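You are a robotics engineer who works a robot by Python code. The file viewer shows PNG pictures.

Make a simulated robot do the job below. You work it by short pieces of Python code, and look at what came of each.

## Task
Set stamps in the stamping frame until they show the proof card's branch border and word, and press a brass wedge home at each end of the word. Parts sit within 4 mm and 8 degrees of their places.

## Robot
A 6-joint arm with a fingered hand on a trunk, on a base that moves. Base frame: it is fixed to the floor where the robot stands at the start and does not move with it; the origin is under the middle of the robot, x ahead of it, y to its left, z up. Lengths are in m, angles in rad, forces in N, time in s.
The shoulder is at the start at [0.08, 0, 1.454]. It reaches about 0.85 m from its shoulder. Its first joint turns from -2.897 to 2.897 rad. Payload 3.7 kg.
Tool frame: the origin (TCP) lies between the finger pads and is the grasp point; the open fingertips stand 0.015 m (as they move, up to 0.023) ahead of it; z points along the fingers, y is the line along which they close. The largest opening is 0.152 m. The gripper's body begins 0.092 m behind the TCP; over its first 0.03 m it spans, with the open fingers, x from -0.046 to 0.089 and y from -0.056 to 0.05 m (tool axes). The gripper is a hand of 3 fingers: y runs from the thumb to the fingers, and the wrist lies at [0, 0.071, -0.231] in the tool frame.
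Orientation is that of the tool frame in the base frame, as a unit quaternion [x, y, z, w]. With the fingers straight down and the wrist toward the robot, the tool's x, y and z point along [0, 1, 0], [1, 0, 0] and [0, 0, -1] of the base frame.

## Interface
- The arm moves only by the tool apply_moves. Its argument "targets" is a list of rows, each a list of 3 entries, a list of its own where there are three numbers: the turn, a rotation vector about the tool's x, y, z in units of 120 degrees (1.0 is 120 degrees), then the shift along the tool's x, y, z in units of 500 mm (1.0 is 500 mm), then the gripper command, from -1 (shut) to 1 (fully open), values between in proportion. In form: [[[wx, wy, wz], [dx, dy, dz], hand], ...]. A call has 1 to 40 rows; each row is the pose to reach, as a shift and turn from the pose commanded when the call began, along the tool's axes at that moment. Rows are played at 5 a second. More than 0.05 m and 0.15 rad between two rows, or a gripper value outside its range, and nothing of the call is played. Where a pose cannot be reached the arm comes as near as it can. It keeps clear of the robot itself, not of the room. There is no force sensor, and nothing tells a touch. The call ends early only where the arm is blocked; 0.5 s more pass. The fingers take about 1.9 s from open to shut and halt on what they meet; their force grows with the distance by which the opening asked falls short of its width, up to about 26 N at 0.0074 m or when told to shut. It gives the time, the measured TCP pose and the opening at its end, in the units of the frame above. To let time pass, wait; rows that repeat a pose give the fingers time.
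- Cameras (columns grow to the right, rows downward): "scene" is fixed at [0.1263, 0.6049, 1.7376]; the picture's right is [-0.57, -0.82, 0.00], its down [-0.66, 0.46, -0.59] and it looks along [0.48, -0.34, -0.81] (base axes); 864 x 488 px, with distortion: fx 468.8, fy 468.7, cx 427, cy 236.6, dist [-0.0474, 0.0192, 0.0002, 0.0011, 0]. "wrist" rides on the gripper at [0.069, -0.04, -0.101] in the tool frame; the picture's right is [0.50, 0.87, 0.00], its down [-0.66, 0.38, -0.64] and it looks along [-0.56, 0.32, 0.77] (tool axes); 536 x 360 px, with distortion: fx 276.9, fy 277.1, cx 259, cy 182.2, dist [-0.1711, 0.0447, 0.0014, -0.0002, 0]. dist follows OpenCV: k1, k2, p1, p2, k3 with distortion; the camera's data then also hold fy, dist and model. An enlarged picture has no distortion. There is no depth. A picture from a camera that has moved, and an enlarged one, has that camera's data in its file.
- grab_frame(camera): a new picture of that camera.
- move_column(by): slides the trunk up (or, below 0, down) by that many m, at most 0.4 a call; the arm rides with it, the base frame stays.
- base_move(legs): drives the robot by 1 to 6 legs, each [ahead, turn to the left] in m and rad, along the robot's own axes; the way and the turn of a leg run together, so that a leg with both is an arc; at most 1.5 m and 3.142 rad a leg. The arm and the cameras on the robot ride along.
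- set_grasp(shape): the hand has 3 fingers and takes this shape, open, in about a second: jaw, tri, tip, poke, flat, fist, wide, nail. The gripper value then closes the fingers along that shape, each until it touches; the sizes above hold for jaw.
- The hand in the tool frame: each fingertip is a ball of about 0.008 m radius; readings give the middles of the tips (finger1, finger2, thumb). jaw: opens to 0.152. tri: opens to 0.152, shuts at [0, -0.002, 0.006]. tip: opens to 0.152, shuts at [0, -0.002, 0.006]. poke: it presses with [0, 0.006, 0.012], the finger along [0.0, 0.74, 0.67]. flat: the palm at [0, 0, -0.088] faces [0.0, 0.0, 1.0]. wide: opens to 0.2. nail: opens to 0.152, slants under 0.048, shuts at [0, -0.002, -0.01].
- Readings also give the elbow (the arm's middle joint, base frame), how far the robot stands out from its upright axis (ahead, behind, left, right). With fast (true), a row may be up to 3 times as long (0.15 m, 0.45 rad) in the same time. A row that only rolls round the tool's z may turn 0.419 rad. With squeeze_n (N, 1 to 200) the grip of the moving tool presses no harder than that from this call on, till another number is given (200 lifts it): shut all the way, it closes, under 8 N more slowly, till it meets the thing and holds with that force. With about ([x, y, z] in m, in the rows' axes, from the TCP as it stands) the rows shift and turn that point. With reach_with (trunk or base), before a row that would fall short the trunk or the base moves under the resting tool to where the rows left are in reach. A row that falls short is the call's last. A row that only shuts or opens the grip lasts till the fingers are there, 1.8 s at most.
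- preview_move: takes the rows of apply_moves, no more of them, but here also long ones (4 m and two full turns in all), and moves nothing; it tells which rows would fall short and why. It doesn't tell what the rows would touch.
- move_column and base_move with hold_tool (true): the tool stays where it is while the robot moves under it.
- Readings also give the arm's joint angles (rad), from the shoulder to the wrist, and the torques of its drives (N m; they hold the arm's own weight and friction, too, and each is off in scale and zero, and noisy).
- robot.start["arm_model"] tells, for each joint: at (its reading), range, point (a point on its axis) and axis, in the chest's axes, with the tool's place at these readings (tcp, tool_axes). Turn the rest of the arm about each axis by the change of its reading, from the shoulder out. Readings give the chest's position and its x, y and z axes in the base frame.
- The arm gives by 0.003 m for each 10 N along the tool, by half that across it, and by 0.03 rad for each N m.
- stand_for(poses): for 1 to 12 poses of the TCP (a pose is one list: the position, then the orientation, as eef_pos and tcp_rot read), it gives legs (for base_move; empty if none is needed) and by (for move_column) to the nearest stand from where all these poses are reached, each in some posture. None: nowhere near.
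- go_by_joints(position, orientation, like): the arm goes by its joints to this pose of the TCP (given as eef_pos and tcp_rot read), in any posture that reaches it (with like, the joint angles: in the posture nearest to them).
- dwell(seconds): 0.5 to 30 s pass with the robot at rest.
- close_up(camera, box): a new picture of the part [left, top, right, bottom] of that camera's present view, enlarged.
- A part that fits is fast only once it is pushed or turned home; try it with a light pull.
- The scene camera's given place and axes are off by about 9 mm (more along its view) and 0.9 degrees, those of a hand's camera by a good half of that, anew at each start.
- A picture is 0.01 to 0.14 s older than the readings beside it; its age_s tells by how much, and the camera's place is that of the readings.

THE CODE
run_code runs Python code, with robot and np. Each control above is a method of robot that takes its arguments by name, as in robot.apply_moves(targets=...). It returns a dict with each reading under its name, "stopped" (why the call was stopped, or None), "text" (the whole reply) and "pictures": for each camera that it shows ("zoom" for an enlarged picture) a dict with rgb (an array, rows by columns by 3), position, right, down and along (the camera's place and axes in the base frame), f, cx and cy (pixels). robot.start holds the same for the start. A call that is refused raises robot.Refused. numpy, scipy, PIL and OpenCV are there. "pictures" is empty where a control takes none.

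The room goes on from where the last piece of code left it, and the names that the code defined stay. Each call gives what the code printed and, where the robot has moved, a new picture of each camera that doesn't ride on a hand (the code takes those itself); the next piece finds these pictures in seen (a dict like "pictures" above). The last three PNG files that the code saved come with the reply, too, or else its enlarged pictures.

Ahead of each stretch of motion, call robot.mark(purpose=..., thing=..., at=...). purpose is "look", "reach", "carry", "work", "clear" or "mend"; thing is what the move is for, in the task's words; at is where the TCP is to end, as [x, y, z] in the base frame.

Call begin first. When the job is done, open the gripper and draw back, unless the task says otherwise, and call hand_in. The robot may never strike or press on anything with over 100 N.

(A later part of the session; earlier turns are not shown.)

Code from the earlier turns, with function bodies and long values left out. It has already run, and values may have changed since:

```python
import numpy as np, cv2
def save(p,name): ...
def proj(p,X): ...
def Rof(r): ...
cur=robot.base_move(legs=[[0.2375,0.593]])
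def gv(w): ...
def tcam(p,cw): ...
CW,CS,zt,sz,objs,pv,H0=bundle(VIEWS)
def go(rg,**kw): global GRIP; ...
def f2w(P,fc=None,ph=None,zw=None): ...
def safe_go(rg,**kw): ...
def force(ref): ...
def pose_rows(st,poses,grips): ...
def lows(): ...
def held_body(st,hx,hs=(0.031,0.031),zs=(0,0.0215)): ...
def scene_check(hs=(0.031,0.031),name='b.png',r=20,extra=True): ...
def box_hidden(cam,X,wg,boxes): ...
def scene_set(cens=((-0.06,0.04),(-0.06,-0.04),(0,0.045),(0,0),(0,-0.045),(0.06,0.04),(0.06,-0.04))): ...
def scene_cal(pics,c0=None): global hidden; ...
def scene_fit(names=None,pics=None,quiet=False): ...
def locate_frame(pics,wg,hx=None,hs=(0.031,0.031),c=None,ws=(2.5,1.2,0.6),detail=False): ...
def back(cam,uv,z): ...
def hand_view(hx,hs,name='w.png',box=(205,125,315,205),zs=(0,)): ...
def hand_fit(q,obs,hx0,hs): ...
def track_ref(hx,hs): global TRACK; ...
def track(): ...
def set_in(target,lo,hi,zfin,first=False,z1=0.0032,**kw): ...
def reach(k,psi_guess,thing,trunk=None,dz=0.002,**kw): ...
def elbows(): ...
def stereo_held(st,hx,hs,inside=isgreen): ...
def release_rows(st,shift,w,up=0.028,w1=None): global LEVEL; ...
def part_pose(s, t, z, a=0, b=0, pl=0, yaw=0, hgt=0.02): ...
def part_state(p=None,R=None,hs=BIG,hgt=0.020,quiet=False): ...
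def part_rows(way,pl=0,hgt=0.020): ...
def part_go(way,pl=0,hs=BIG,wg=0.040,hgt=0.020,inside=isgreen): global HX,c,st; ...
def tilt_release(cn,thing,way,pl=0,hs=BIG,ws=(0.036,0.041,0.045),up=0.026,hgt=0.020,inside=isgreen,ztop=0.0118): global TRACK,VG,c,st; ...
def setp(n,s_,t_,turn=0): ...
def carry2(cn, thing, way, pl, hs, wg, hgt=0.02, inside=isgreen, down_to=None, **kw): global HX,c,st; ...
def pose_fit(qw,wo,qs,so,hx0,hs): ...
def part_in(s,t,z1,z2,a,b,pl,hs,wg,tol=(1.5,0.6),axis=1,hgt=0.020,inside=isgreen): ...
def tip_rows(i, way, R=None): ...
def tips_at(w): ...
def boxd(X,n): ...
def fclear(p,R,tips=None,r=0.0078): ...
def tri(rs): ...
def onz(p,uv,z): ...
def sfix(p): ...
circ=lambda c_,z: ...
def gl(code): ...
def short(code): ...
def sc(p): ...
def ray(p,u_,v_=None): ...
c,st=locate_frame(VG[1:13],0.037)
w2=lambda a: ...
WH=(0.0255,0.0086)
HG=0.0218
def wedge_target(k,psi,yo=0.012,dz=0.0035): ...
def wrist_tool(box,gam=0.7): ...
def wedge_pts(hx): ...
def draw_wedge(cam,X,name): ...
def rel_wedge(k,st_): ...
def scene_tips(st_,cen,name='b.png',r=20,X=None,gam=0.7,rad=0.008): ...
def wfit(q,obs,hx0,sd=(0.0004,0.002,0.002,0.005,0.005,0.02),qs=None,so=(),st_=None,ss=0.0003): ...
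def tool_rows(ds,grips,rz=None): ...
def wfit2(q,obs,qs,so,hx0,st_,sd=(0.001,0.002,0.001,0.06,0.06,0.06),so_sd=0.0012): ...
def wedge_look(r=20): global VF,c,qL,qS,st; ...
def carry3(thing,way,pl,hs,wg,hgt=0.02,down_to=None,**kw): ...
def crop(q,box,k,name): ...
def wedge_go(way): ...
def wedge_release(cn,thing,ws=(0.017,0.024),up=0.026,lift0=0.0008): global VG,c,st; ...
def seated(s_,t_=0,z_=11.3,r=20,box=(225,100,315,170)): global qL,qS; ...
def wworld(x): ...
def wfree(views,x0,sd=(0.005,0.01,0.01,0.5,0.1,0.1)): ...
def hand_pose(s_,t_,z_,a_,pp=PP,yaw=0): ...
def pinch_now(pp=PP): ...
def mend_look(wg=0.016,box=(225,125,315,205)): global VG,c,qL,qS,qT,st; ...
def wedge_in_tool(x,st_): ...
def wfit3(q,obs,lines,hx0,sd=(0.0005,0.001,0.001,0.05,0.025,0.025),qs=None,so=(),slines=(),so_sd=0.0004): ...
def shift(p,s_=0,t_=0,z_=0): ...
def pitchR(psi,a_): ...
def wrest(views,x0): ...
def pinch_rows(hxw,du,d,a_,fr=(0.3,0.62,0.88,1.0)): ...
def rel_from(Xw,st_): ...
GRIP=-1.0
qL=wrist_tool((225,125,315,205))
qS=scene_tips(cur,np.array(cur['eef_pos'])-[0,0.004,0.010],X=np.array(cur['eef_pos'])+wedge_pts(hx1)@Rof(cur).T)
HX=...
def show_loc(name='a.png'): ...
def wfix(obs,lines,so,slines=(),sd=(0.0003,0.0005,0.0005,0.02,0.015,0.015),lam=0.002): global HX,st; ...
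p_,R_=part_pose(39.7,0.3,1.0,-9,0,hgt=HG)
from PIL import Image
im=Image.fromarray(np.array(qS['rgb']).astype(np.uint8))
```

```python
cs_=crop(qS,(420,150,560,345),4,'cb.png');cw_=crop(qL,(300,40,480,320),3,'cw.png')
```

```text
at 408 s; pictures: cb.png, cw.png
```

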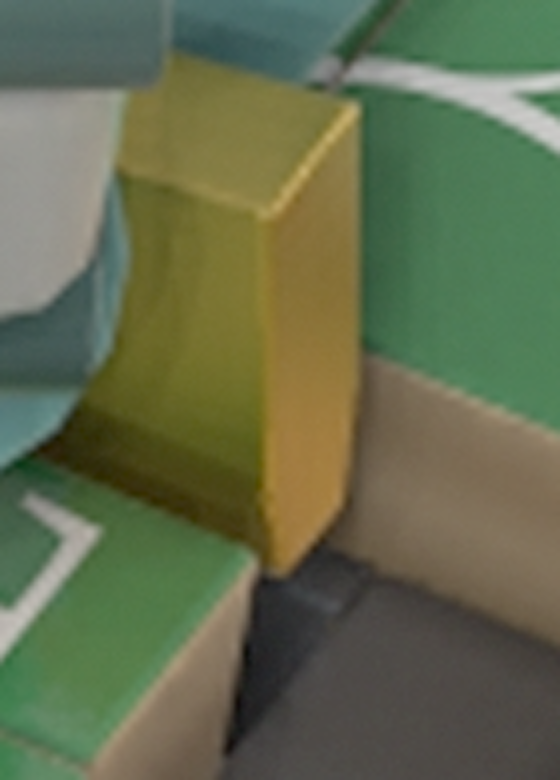

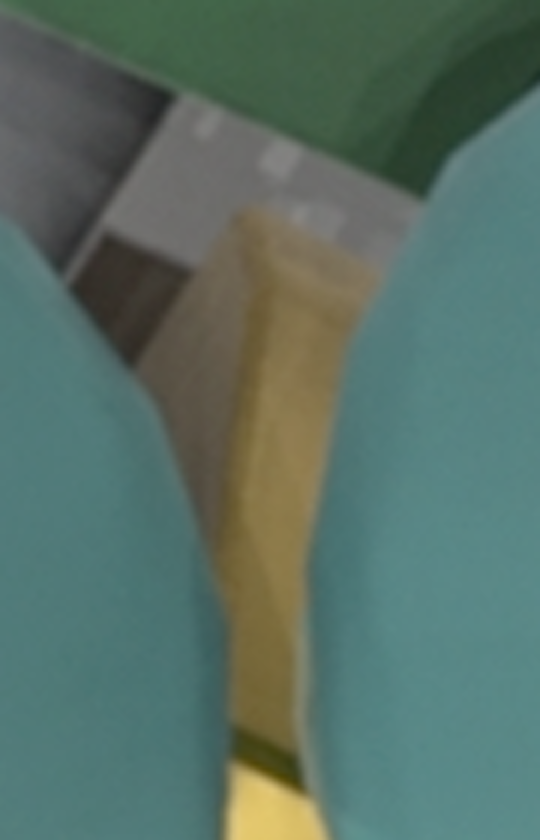

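```python
wfix([(2,(774,494)),(3,(686,596)),(9,cw_(243,205))],[],[(2,cs_(360,103)),(3,cs_(266,214)),(11,cs_(280,577)),(10,cs_(345,505))])
def overlay():
    cm=tcam(qL,CW);R_=Rof(st);p_=np.array(st['eef_pos'])
    pts=[(44,13.35,0),(48.4,13.35,0),(44,-13.35,0),(48.4,-13.35,0),(44,13.35,-10.5),(34.35,13.35,0),(34.35,13.35,-10.5)]
    Xf=np.array([f2w(np.array(a)*1e-3) for a in pts])
    im_=np.ascontiguousarray(qL['rgb']).copy()
    for a,b in zip(proj(cm,(Xf-p_)@R_),pts): cv2.drawMarker(im_,tuple(int(round(x)) for x in a),(255,0,0),cv2.MARKER_CROSS,10);print(b,np.round(a))
    for a in proj(cm,wedge_pts(HX)): cv2.drawMarker(im_,tuple(int(round(x)) for x in a),(0,255,255),cv2.MARKER_CROSS,8)
    save(im_,'w.png')
    im_=np.ascontiguousarray(qS['rgb']).copy()
    for a in proj(qS,Xf): cv2.drawMarker(im_,tuple(int(round(x)) for x in a),(255,0,0),cv2.MARKER_CROSS,8)
    for a in proj(qS,p_+wedge_pts(HX)@R_.T): cv2.drawMarker(im_,tuple(int(round(x)) for x in a),(0,255,255),cv2.MARKER_CROSS,6)
    save(im_,'b.png')
overlay()
```

```text
wedge in tool mm [ 0.33 10.02  2.06] deg [-3.89 -0.56  0.05] hand moved [1.91 0.39 2.3 ] max res 1.8 minus reading [ 0.34  0.07 -2.67]
bottom [40.41 -0.02  5.37] far up -8.3 right up -0.5 turn 0.7 
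  corners [[36.0, 12.5, 3.6], [44.6, 12.6, 3.5], [44.9, -12.6, 7.2], [36.3, -12.7, 7.3]] 
  tips low {'f1': [50.2, 6.7, 15.3], 'f2': [30.2, 6.7, 14.9], 'th': [40.4, 22.9, 15.5]}
{'f1': ('R2', np.float64(3.0)), 'f2': ('L', np.float64(2.6)), 'th': ('R2', np.float64(5.6))}
(44, 13.35, 0) [377.  59.]
(48.4, 13.35, 0) [414.   2.]
(44, -13.35, 0) [737. 229.]
(48.4, -13.35, 0) [777. 179.]
(44, 13.35, -10.5) [369. -29.]
(34.35, 13.35, 0) [300. 177.]
(34.35, 13.35, -10.5) [296.  86.]
at 408 s; pictures: w.png, b.png
```

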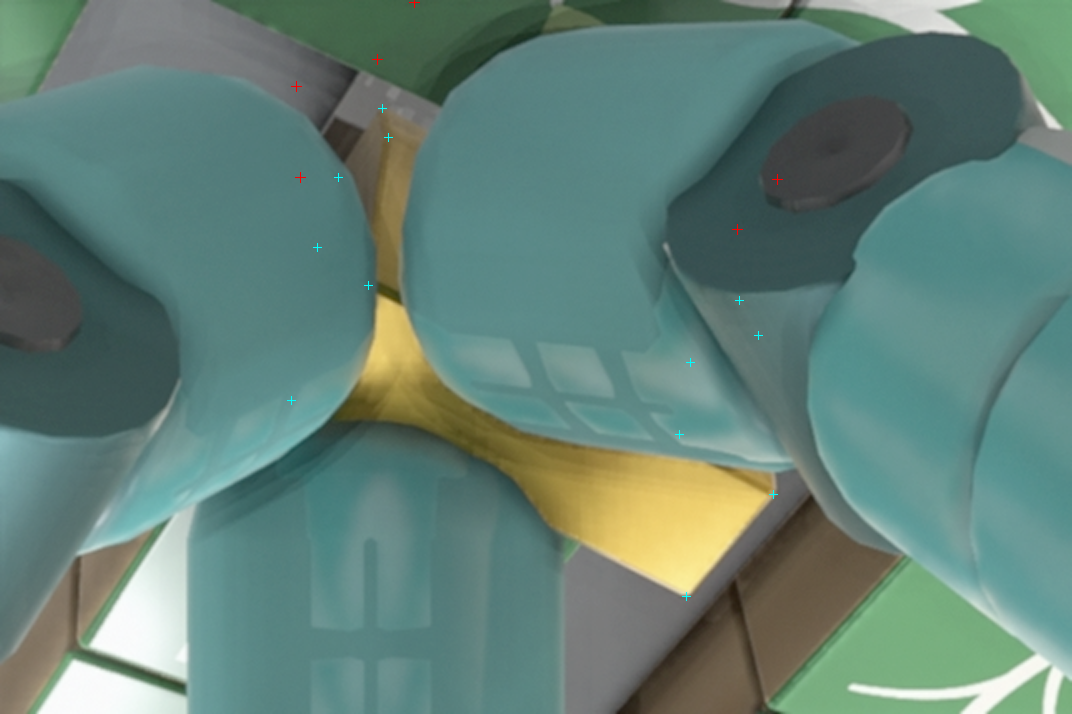

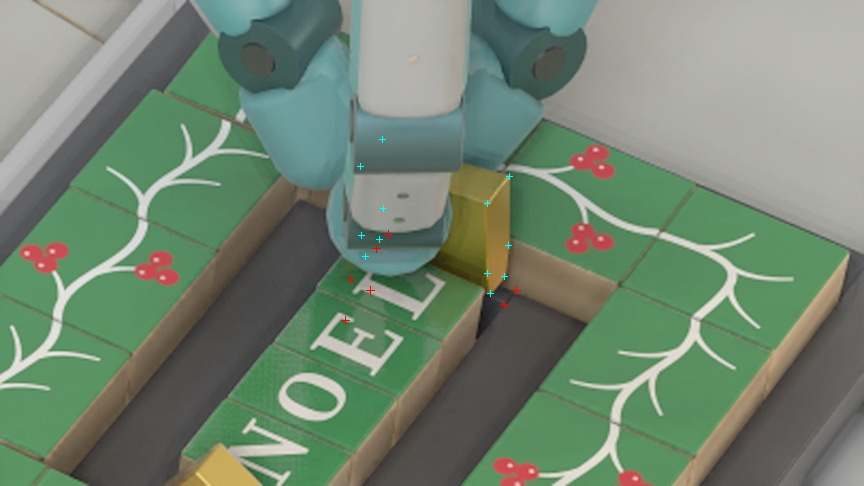

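```python
wedge_go([(40.1,0.1,3.0,-9,0),(39.9,0.2,1.2,-9.3,0),(39.9,0.2,0.9,-9.3,0)])
cs_=crop(qS,(420,150,560,345),4,'cb.png')
```

```text
rows 3 maxD 0.589 qmin [ 1.02  0.75  0.73  0.48 -1.1   2.18] qmax [ 1.02  0.76  0.75  0.48 -1.09  2.19] maxdq 0.02
t 409.2 stopped None pos [0.8035, -0.0917, 0.8493] psi 21.19 w 0.0065 chest [0.2241, 0.0664, 1.3645] base [0.2234, 0.0668, 0.588]
  tips [[0.01, 0.0063, 0.0059], [-0.01, 0.006, 0.0063], [0.0004, -0.01, 0.0045]] q [1.021, 0.745, 0.0, 0.754, 0.469, -1.1, 2.199]
edges oT:36(0.2) oRf:63(-2.6) | T1:4(0.4) B2:10(0.2) L1:1(2.1) T3:34(1.5) L2:2(1.0) B3:2(0.4) N:1(1.3) R1:16(2.9) R2:38(1.1) TR:42(1.2)
seen tool [ 0.8039 -0.0915  0.846 ] psi 21.24 z axis [-0.0858 -0.0415 -0.9954] | minus reading [ 0.39  0.19 -3.26] sd [1.32 1.26 1.15 0.19 0.19 0.1 ]
wrist [[773.0, 494.0], [686.0, 596.0], [382.0, 108.0]]
scene [[357.0, 185.0], [380.0, 157.0], [504.0, 194.0], [482.0, 222.0], [359.0, 253.0], [382.0, 226.0], [505.0, 263.0], [483.0, 290.0], [364.0, 274.0], [379.0, 257.0], [502.0, 294.0], [488.0, 311.0]]
bottom [37.87 -0.37  0.52] far up -9.3 right up -0.2 turn -0.4 
  corners [[33.7, 12.2, -1.5], [42.3, 12.2, -1.6], [42.1, -13.0, 2.6], [33.5, -12.9, 2.6]] 
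  tips low {'f1': [47.7, 6.4, 10.4], 'f2': [27.7, 6.8, 9.9], 'th': [38.2, 22.9, 10.2]}
{'f1': ('R2', np.float64(-1.6)), 'f2': ('L', np.float64(-2.2)), 'th': ('T3', np.float64(3.3))}
force about [ 1.  0. -0.]
at 409 s; pictures: scene, w.png, b.png, cb.png
```

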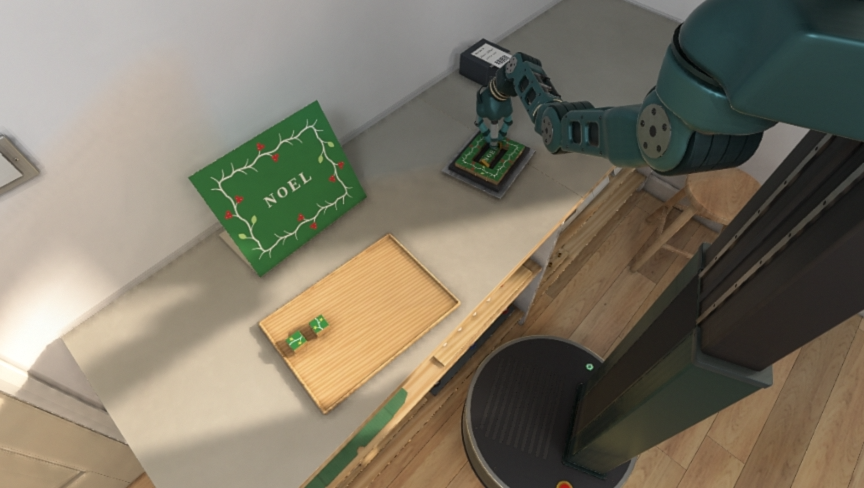

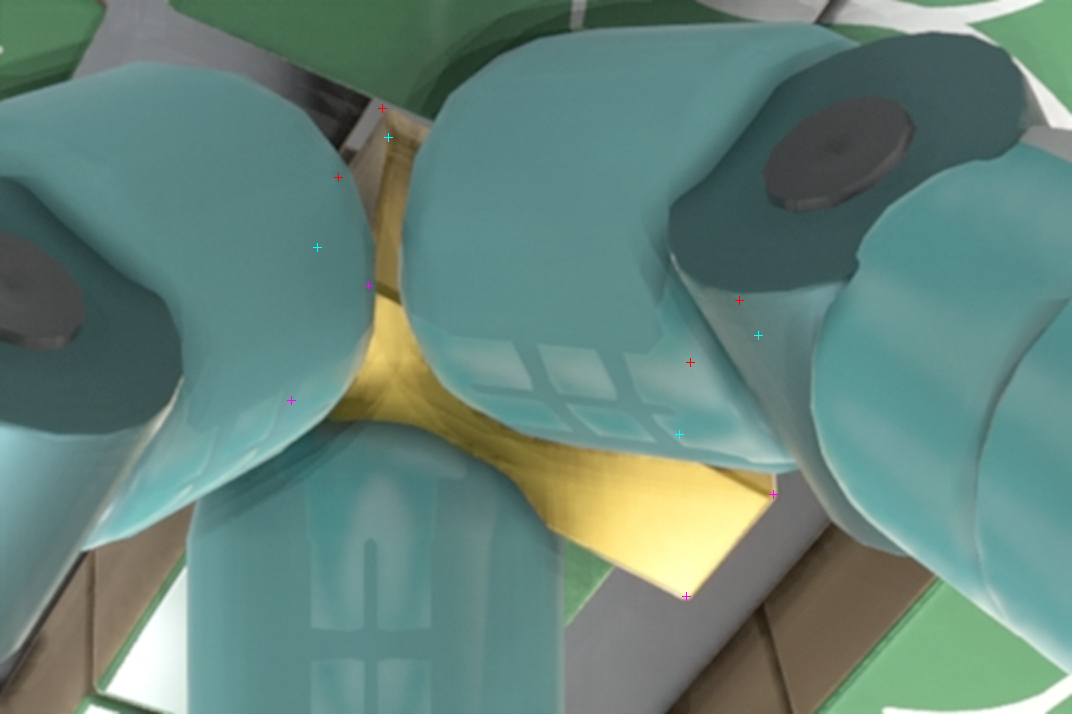

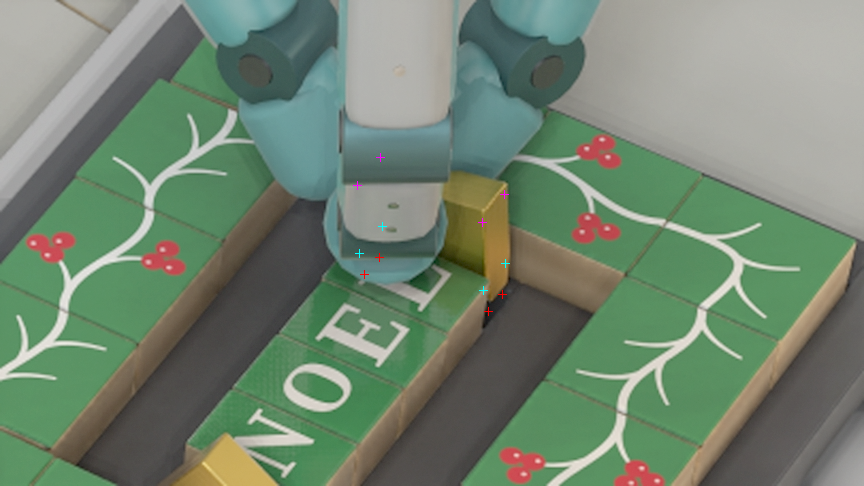

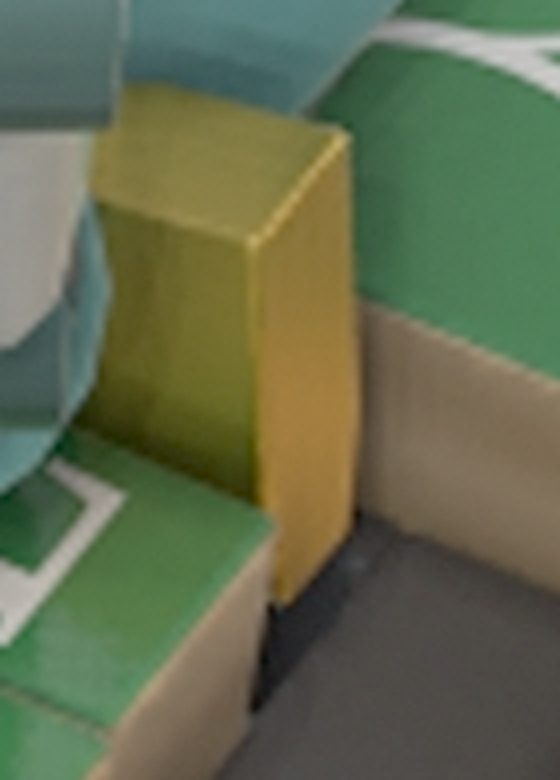

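```python
wfix([(2,(775,496)),(3,(686,599)),(9,(386,110))],[],[(2,cs_(348,131)),(3,cs_(253,242)),(11,cs_(283,606)),(10,cs_(352,531))])
overlay();cw_=crop(qL,(300,60,480,260),4,'cw.png')
```

```text
wedge in tool mm [0.37 9.97 1.92] deg [-4.77 -0.53 -0.07] hand moved [1.08 0.33 1.35] max res 2.0 minus reading [ 1.1  -0.69 -1.91]
bottom [39.   -0.31  2.06] far up -10.2 right up -0.2 turn -0.3 
  corners [[34.8, 12.3, -0.2], [43.4, 12.2, -0.2], [43.2, -12.9, 4.3], [34.6, -12.8, 4.3]] 
  tips low {'f1': [48.7, 6.8, 11.8], 'f2': [28.7, 7.2, 11.2], 'th': [39.2, 23.2, 11.5]}
{'f1': ('R2', np.float64(-0.5)), 'f2': ('L', np.float64(-1.1)), 'th': ('R2', np.float64(3.6))}
(44, 13.35, 0) [388.  76.]
(48.4, 13.35, 0) [425.  17.]
(44, -13.35, 0) [758. 239.]
(48.4, -13.35, 0) [799. 187.]
(44, 13.35, -10.5) [376. -15.]
(34.35, 13.35, 0) [312. 198.]
(34.35, 13.35, -10.5) [304. 104.]
at 409 s; pictures: w.png, b.png, cw.png
```

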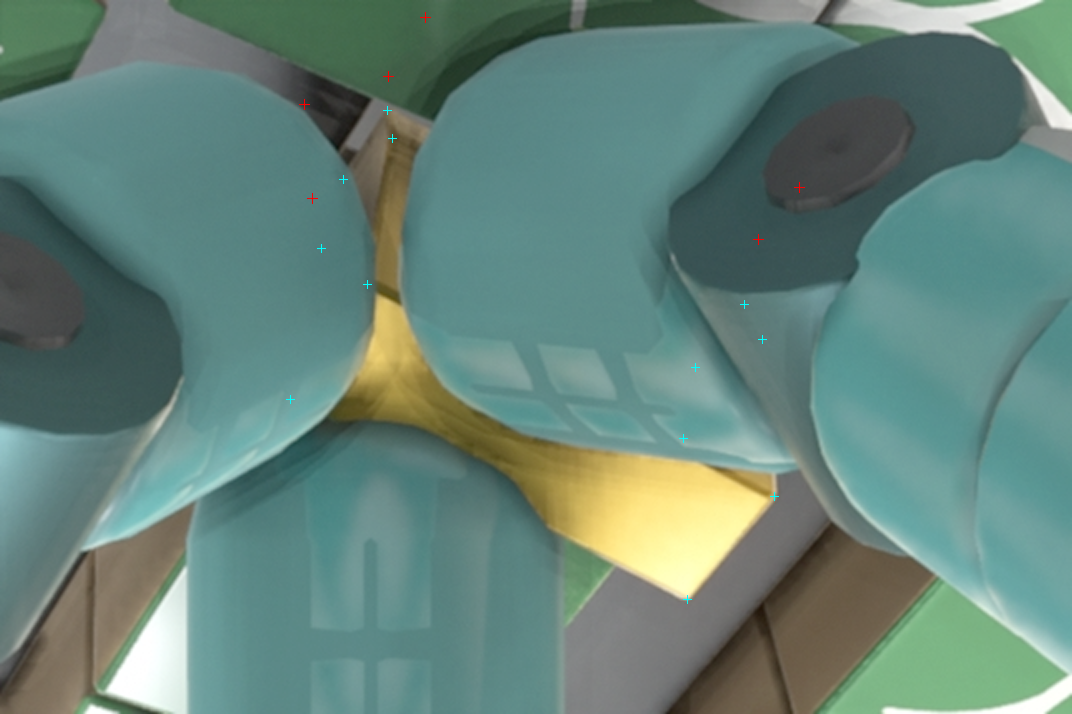

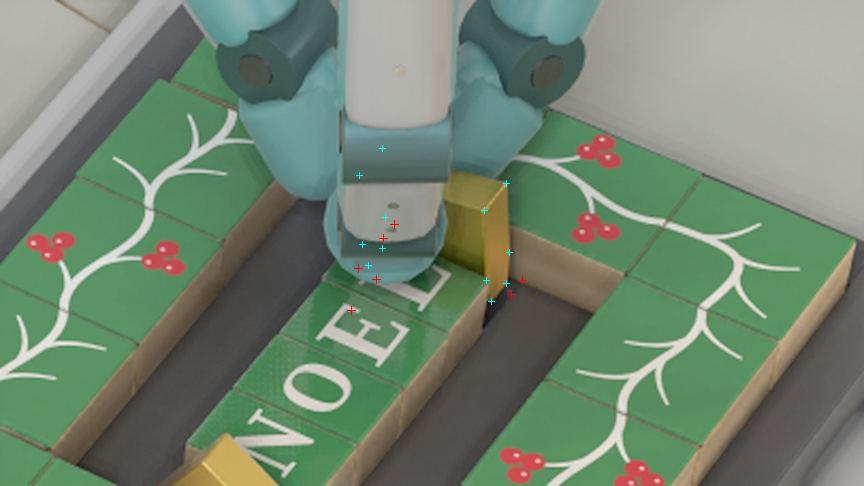

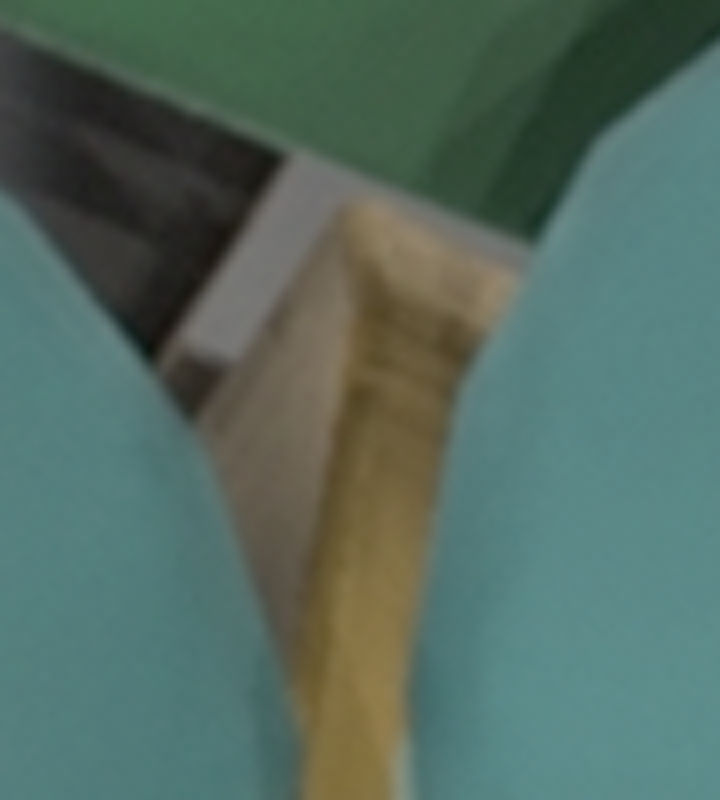

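```python
wedge_go([(39.3,-0.2,0.6,-10.2,-0.2,-0.3),(39.4,0.2,0.0,-10.2,-0.2,-0.3),(39.5,0.9,-0.1,-10.2,-0.2,-0.3)])
cs_=crop(qS,(420,150,560,345),4,'cb.png');print(cur['fingertips'])
```

```text
rows 3 maxD 0.590 qmin [ 1.02  0.76  0.71  0.48 -1.09  2.19] qmax [ 1.02  0.76  0.73  0.48 -1.08  2.19] maxdq 0.01
t 410.3 stopped None pos [0.8049, -0.0924, 0.8486] psi 21.18 w 0.0068 chest [0.2236, 0.0664, 1.3645] base [0.2234, 0.0668, 0.588]
  tips [[0.01, 0.0063, 0.0059], [-0.0098, 0.0063, 0.0047], [0.0004, -0.01, 0.0045]] q [1.019, 0.754, 0.0, 0.737, 0.471, -1.087, 2.196]
edges oT:39(0.2) oRf:39(-2.0) oB:4(-0.4) | T1:6(0.5) B1:12(1.8) B2:16(1.5) L1:6(1.2) T3:31(1.1) L2:19(0.3) B3:2(2.3) N:2(1.3) R1:16(2.7) BL:2(2.3) R2:39(0.8) TR:44(0.5) TL:2(4.7)
seen tool [ 0.8051 -0.0918  0.8459] psi 21.03 z axis [-0.0862 -0.0411 -0.9954] | minus reading [ 0.22  0.56 -2.74] sd [0.86 0.85 0.72 0.13 0.14 0.08]
wrist [[774.0, 496.0], [687.0, 599.0], [387.0, 110.0]]
scene [[356.0, 184.0], [379.0, 157.0], [504.0, 192.0], [481.0, 219.0], [360.0, 253.0], [383.0, 226.0], [506.0, 261.0], [483.0, 289.0], [365.0, 274.0], [380.0, 257.0], [503.0, 292.0], [488.0, 310.0]]
bottom [38.63  0.38  0.53] far up -10.2 right up -0.2 turn -0.5 
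  corners [[34.4, 13.0, -1.7], [43.0, 12.9, -1.7], [42.8, -12.2, 2.8], [34.2, -12.1, 2.8]] 
  tips low {'f1': [48.4, 7.4, 10.2], 'f2': [28.6, 7.7, 11.3], 'th': [39.0, 23.9, 10.0]}
{'f1': ('R2', np.float64(-1.9)), 'f2': ('L', np.float64(-0.8)), 'th': ('T3', np.float64(2.4))}
force about [ 0. -0. -2.]
[[0.01, 0.0063, 0.0059], [-0.0098, 0.0063, 0.0047], [0.0004, -0.01, 0.0045]]
at 410 s; pictures: scene, w.png, b.png, cb.png
```

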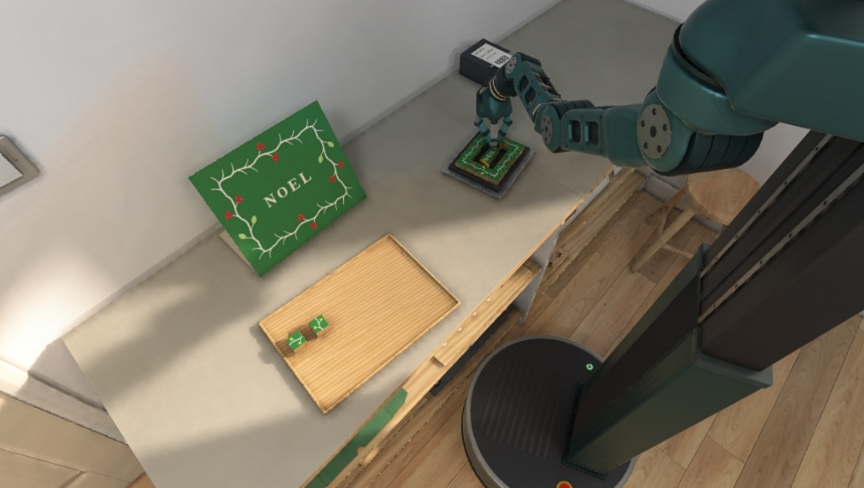

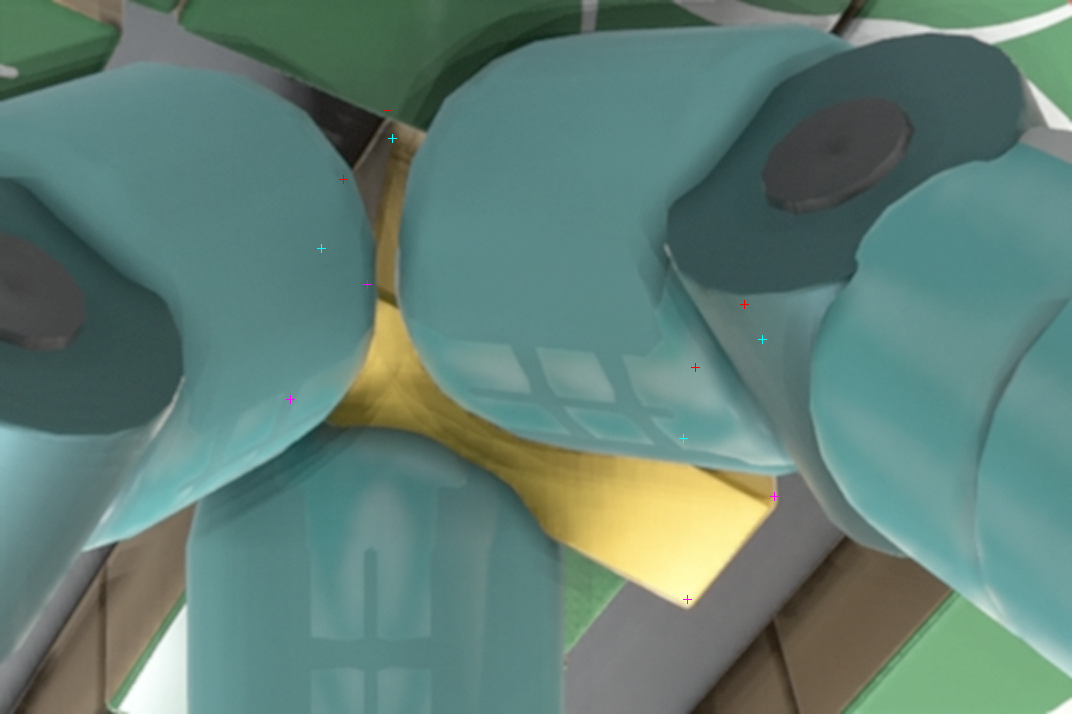

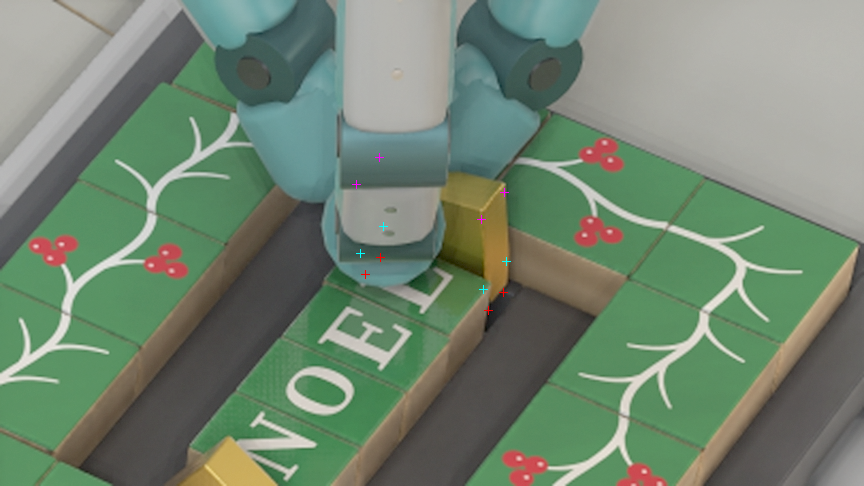

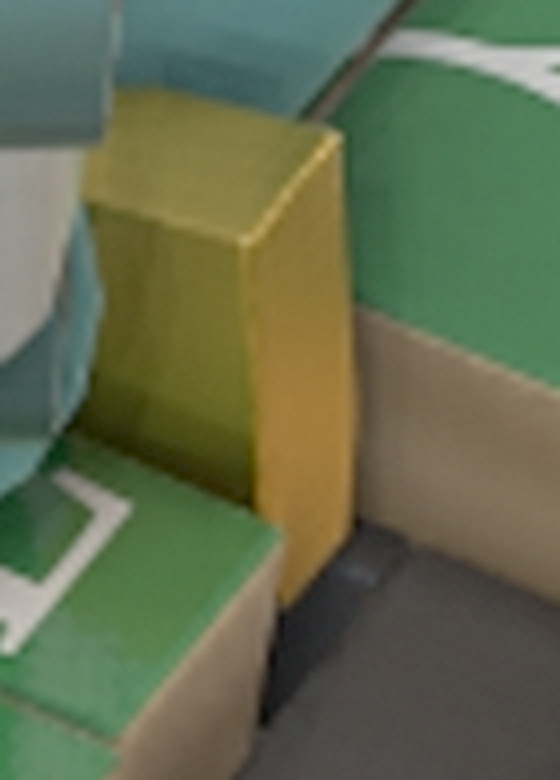

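```python
wfix([(2,(776,505)),(3,(689,608))],[],[(2,cs_(340,135)),(3,cs_(245,243)),(11,cs_(285,607)),(10,cs_(352,533))],sd=(0.0003,0.0005,0.0008,0.03,0.03,0.015))
overlay();cw_=crop(qL,(300,60,480,260),4,'cw.png')
```

```text
wedge in tool mm [ 0.39 10.09  1.56] deg [-6.06 -0.02  0.15] hand moved [0.61 0.41 0.85] max res 1.3 minus reading [ 0.83  0.14 -1.89]
bottom [39.44  0.22  1.85] far up -11.5 right up 0.3 turn -0.7 
  corners [[35.3, 12.8, -0.7], [43.9, 12.7, -0.7], [43.6, -12.3, 4.4], [35.0, -12.2, 4.4]] 
  tips low {'f1': [49.0, 7.8, 11.1], 'f2': [29.2, 8.2, 12.2], 'th': [39.6, 24.3, 10.9]}
{'f1': ('R2', np.float64(-1.2)), 'f2': ('L', np.float64(-0.1)), 'th': ('T3', np.float64(2.4))}
(44, 13.35, 0) [403.  93.]
(48.4, 13.35, 0) [440.  34.]
(44, -13.35, 0) [773. 253.]
(48.4, -13.35, 0) [813. 201.]
(44, 13.35, -10.5) [390.   1.]
(34.35, 13.35, 0) [327. 215.]
(34.35, 13.35, -10.5) [318. 120.]
at 410 s; pictures: w.png, b.png, cw.png
```

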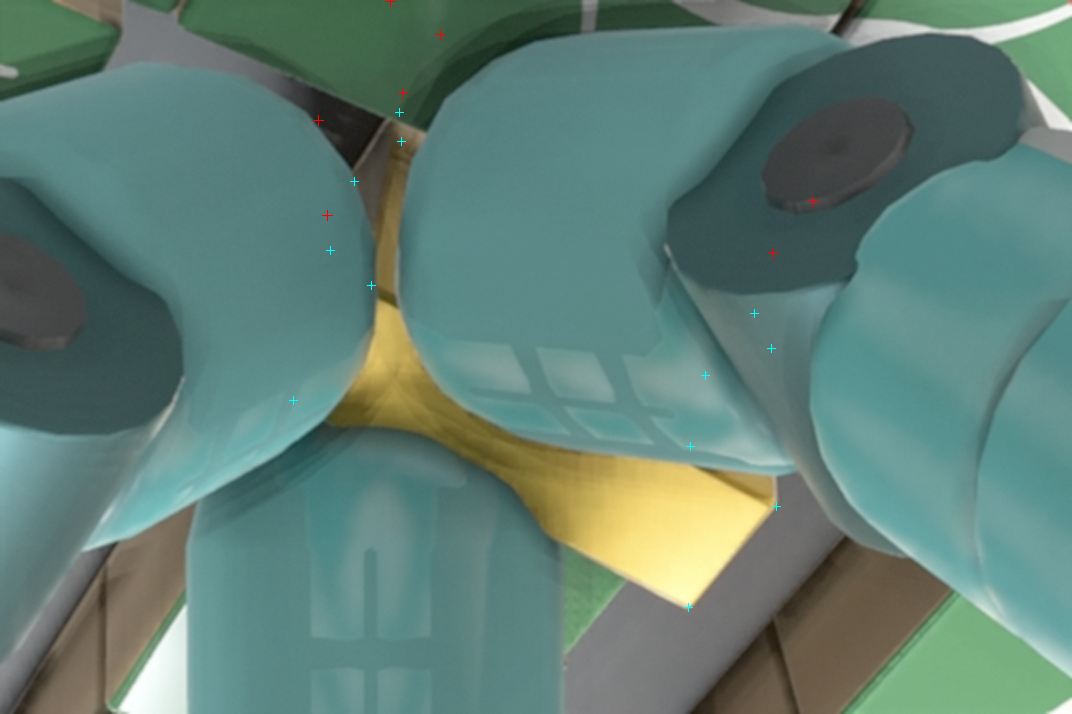

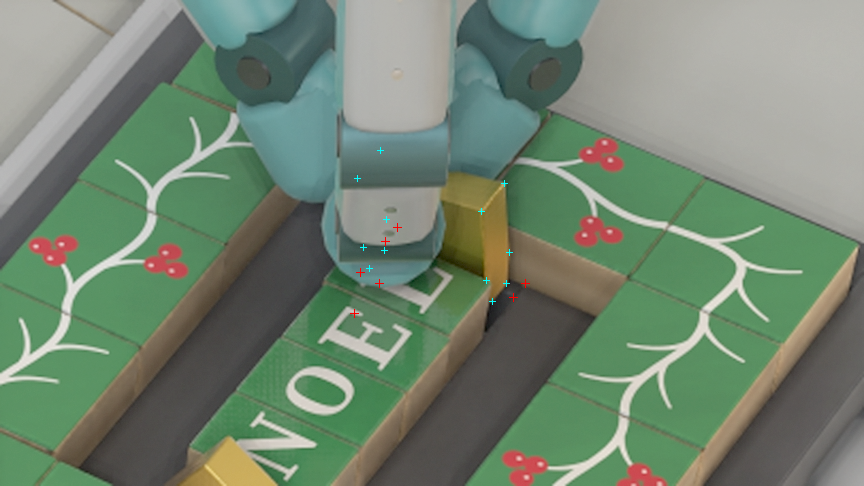

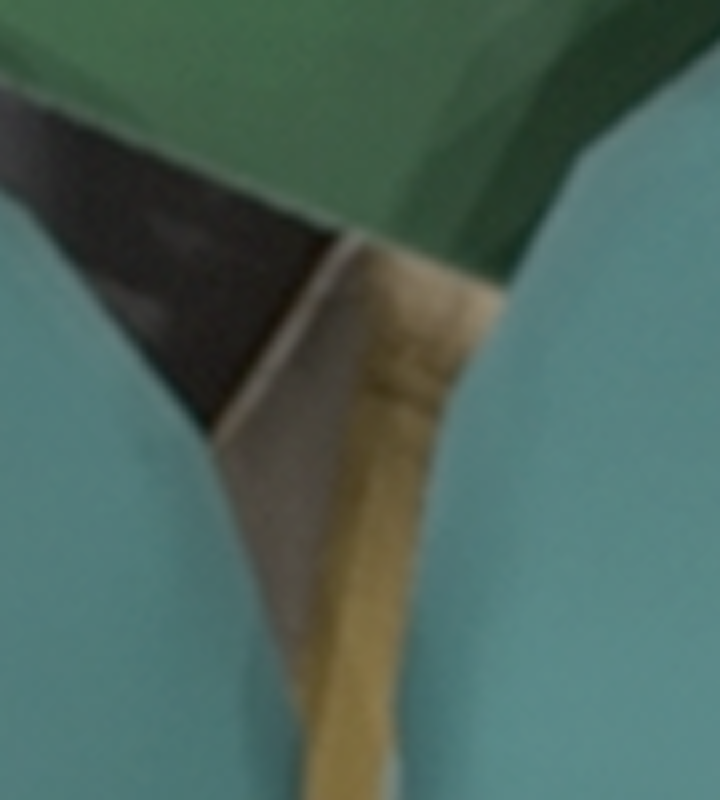

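```python
p_,R_=np.array(st['eef_pos']),Rof(st)
tq=cur['joint torques'];safe_go((pose_rows(st,[(shift(p_,0,0.5,-0.4),R_),(shift(p_,0,0.9,-0.5),R_)],[GRIP]*2),GRIP));wedge_look();force(tq)
cs_=crop(qS,(420,150,560,345),4,'cb.png');cw_=crop(qL,(300,60,480,260),4,'cw.png');print(cur['fingertips'])
```

```text
t 411.2 stopped None pos [0.8069, -0.0922, 0.8479] psi 21.19 w 0.0075 chest [0.2243, 0.0674, 1.3646] base [0.2234, 0.0668, 0.588]
  tips [[0.0099, 0.0058, 0.005], [-0.0098, 0.0063, 0.0047], [0.0004, -0.01, 0.0045]] q [1.019, 0.764, 0.0, 0.712, 0.475, -1.077, 2.19]
edges oT:40(0.7) oRf:54(-1.5) oB:4(0.1) | T1:6(0.7) B1:12(1.9) B2:17(0.9) L1:5(0.1) T3:30(0.6) L2:19(0.4) B3:2(1.8) N:2(1.6) R1:16(3.7) BL:2(2.5) R2:18(0.4) TR:38(2.3) TL:2(4.7)
seen tool [ 0.8057 -0.0918  0.8451] psi 21.10 z axis [-0.0888 -0.0409 -0.9952] | minus reading [-1.18  0.44 -2.77] sd [0.88 0.99 0.7  0.16 0.14 0.07]
wrist [[776.0, 506.0], [688.0, 607.0], [399.0, 112.0]]
scene [[354.0, 187.0], [377.0, 159.0], [501.0, 191.0], [478.0, 219.0], [360.0, 256.0], [383.0, 228.0], [506.0, 261.0], [483.0, 289.0], [366.0, 277.0], [381.0, 259.0], [503.0, 292.0], [489.0, 310.0]]
bottom [38.95  0.34  0.31] far up -11.7 right up 0.2 turn -0.7 
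  corners [[34.8, 12.9, -2.3], [43.4, 12.8, -2.2], [43.1, -12.2, 2.9], [34.5, -12.1, 2.9]] 
  tips low {'f1': [48.4, 8.6, 10.4], 'f2': [28.7, 8.3, 10.6], 'th': [39.1, 24.5, 9.3]}
{'f1': ('R2', np.float64(-1.7)), 'f2': ('L', np.float64(-1.5)), 'th': ('T3', np.float64(1.5))}
force about [ 1. -1. -2.]
[[0.0099, 0.0058, 0.005], [-0.0098, 0.0063, 0.0047], [0.0004, -0.01, 0.0045]]
at 411 s; pictures: scene, b.png, cb.png, cw.png
```

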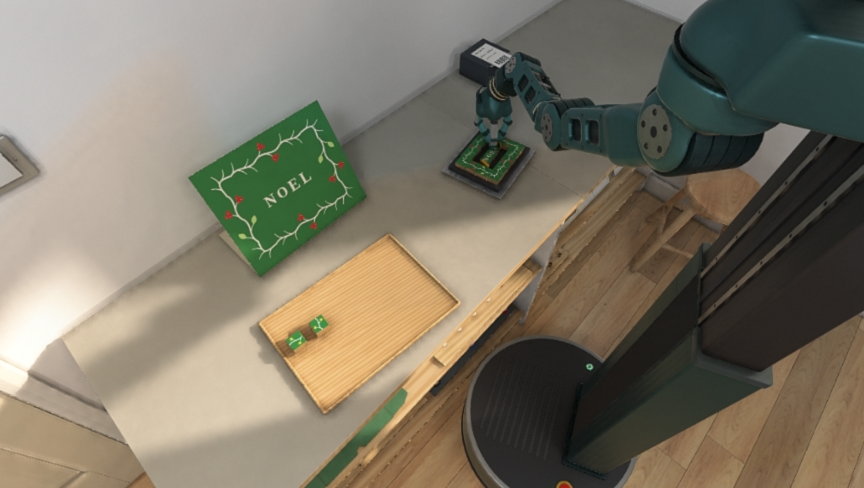

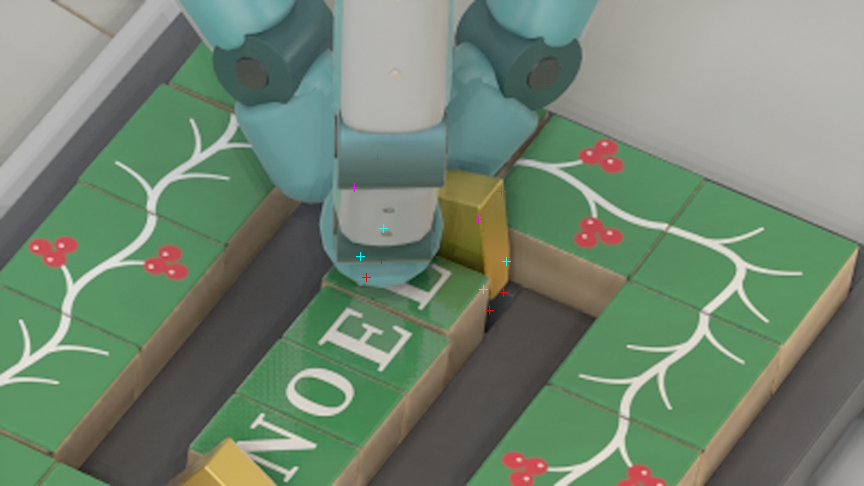

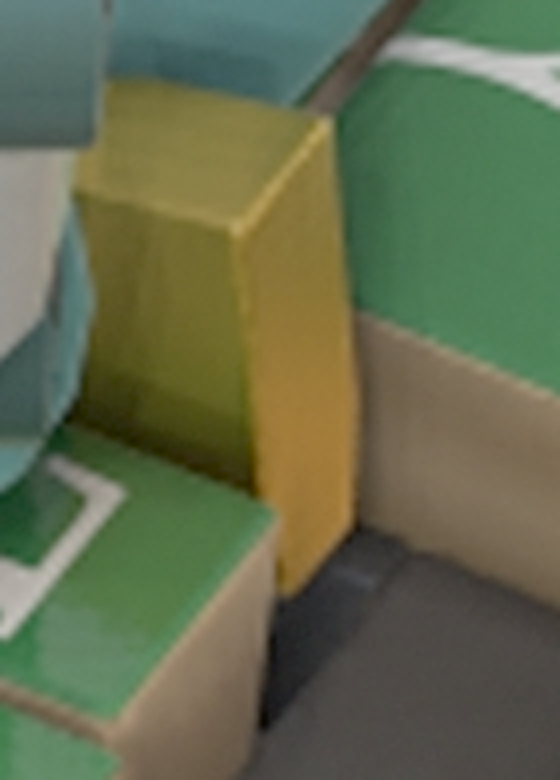

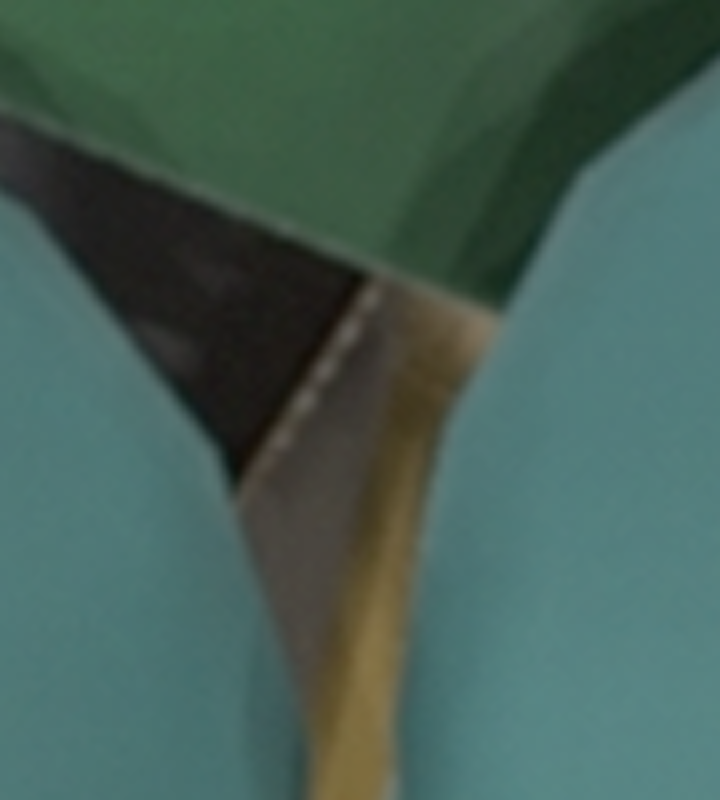

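```python
robot.mark(purpose='clear',thing='right brass wedge',at=list(map(float,np.array(st['eef_pos'])+[0,0,0.028])))
g_=gv(0.0138);go((tool_rows([(0,0,0)],[g_]),g_))
print(cur['fingertips'])
seated(39.3,0,11.3,box=(225,125,315,205))
```

```text
t 412.3 stopped None pos [0.8071, -0.0925, 0.8459] psi 21.19 w 0.0136 chest [0.2239, 0.0668, 1.3654] base [0.2234, 0.0668, 0.588]
  tips [[0.0123, 0.0065, 0.005], [-0.0127, 0.0075, 0.0049], [0.0003, -0.0119, 0.0059]] q [1.019, 0.766, 0.0, 0.709, 0.476, -1.075, 2.187]
[[0.0123, 0.0065, 0.005], [-0.0127, 0.0075, 0.0049], [0.0003, -0.0119, 0.0059]]
wrist [[360.0, 346.0], [435.0, 234.0], [812.0, 388.0], [731.0, 488.0]]
scene [[359.0, 230.0], [382.0, 203.0], [505.0, 256.0], [483.0, 284.0]]
at 412 s; pictures: scene, w.png, b.png
```

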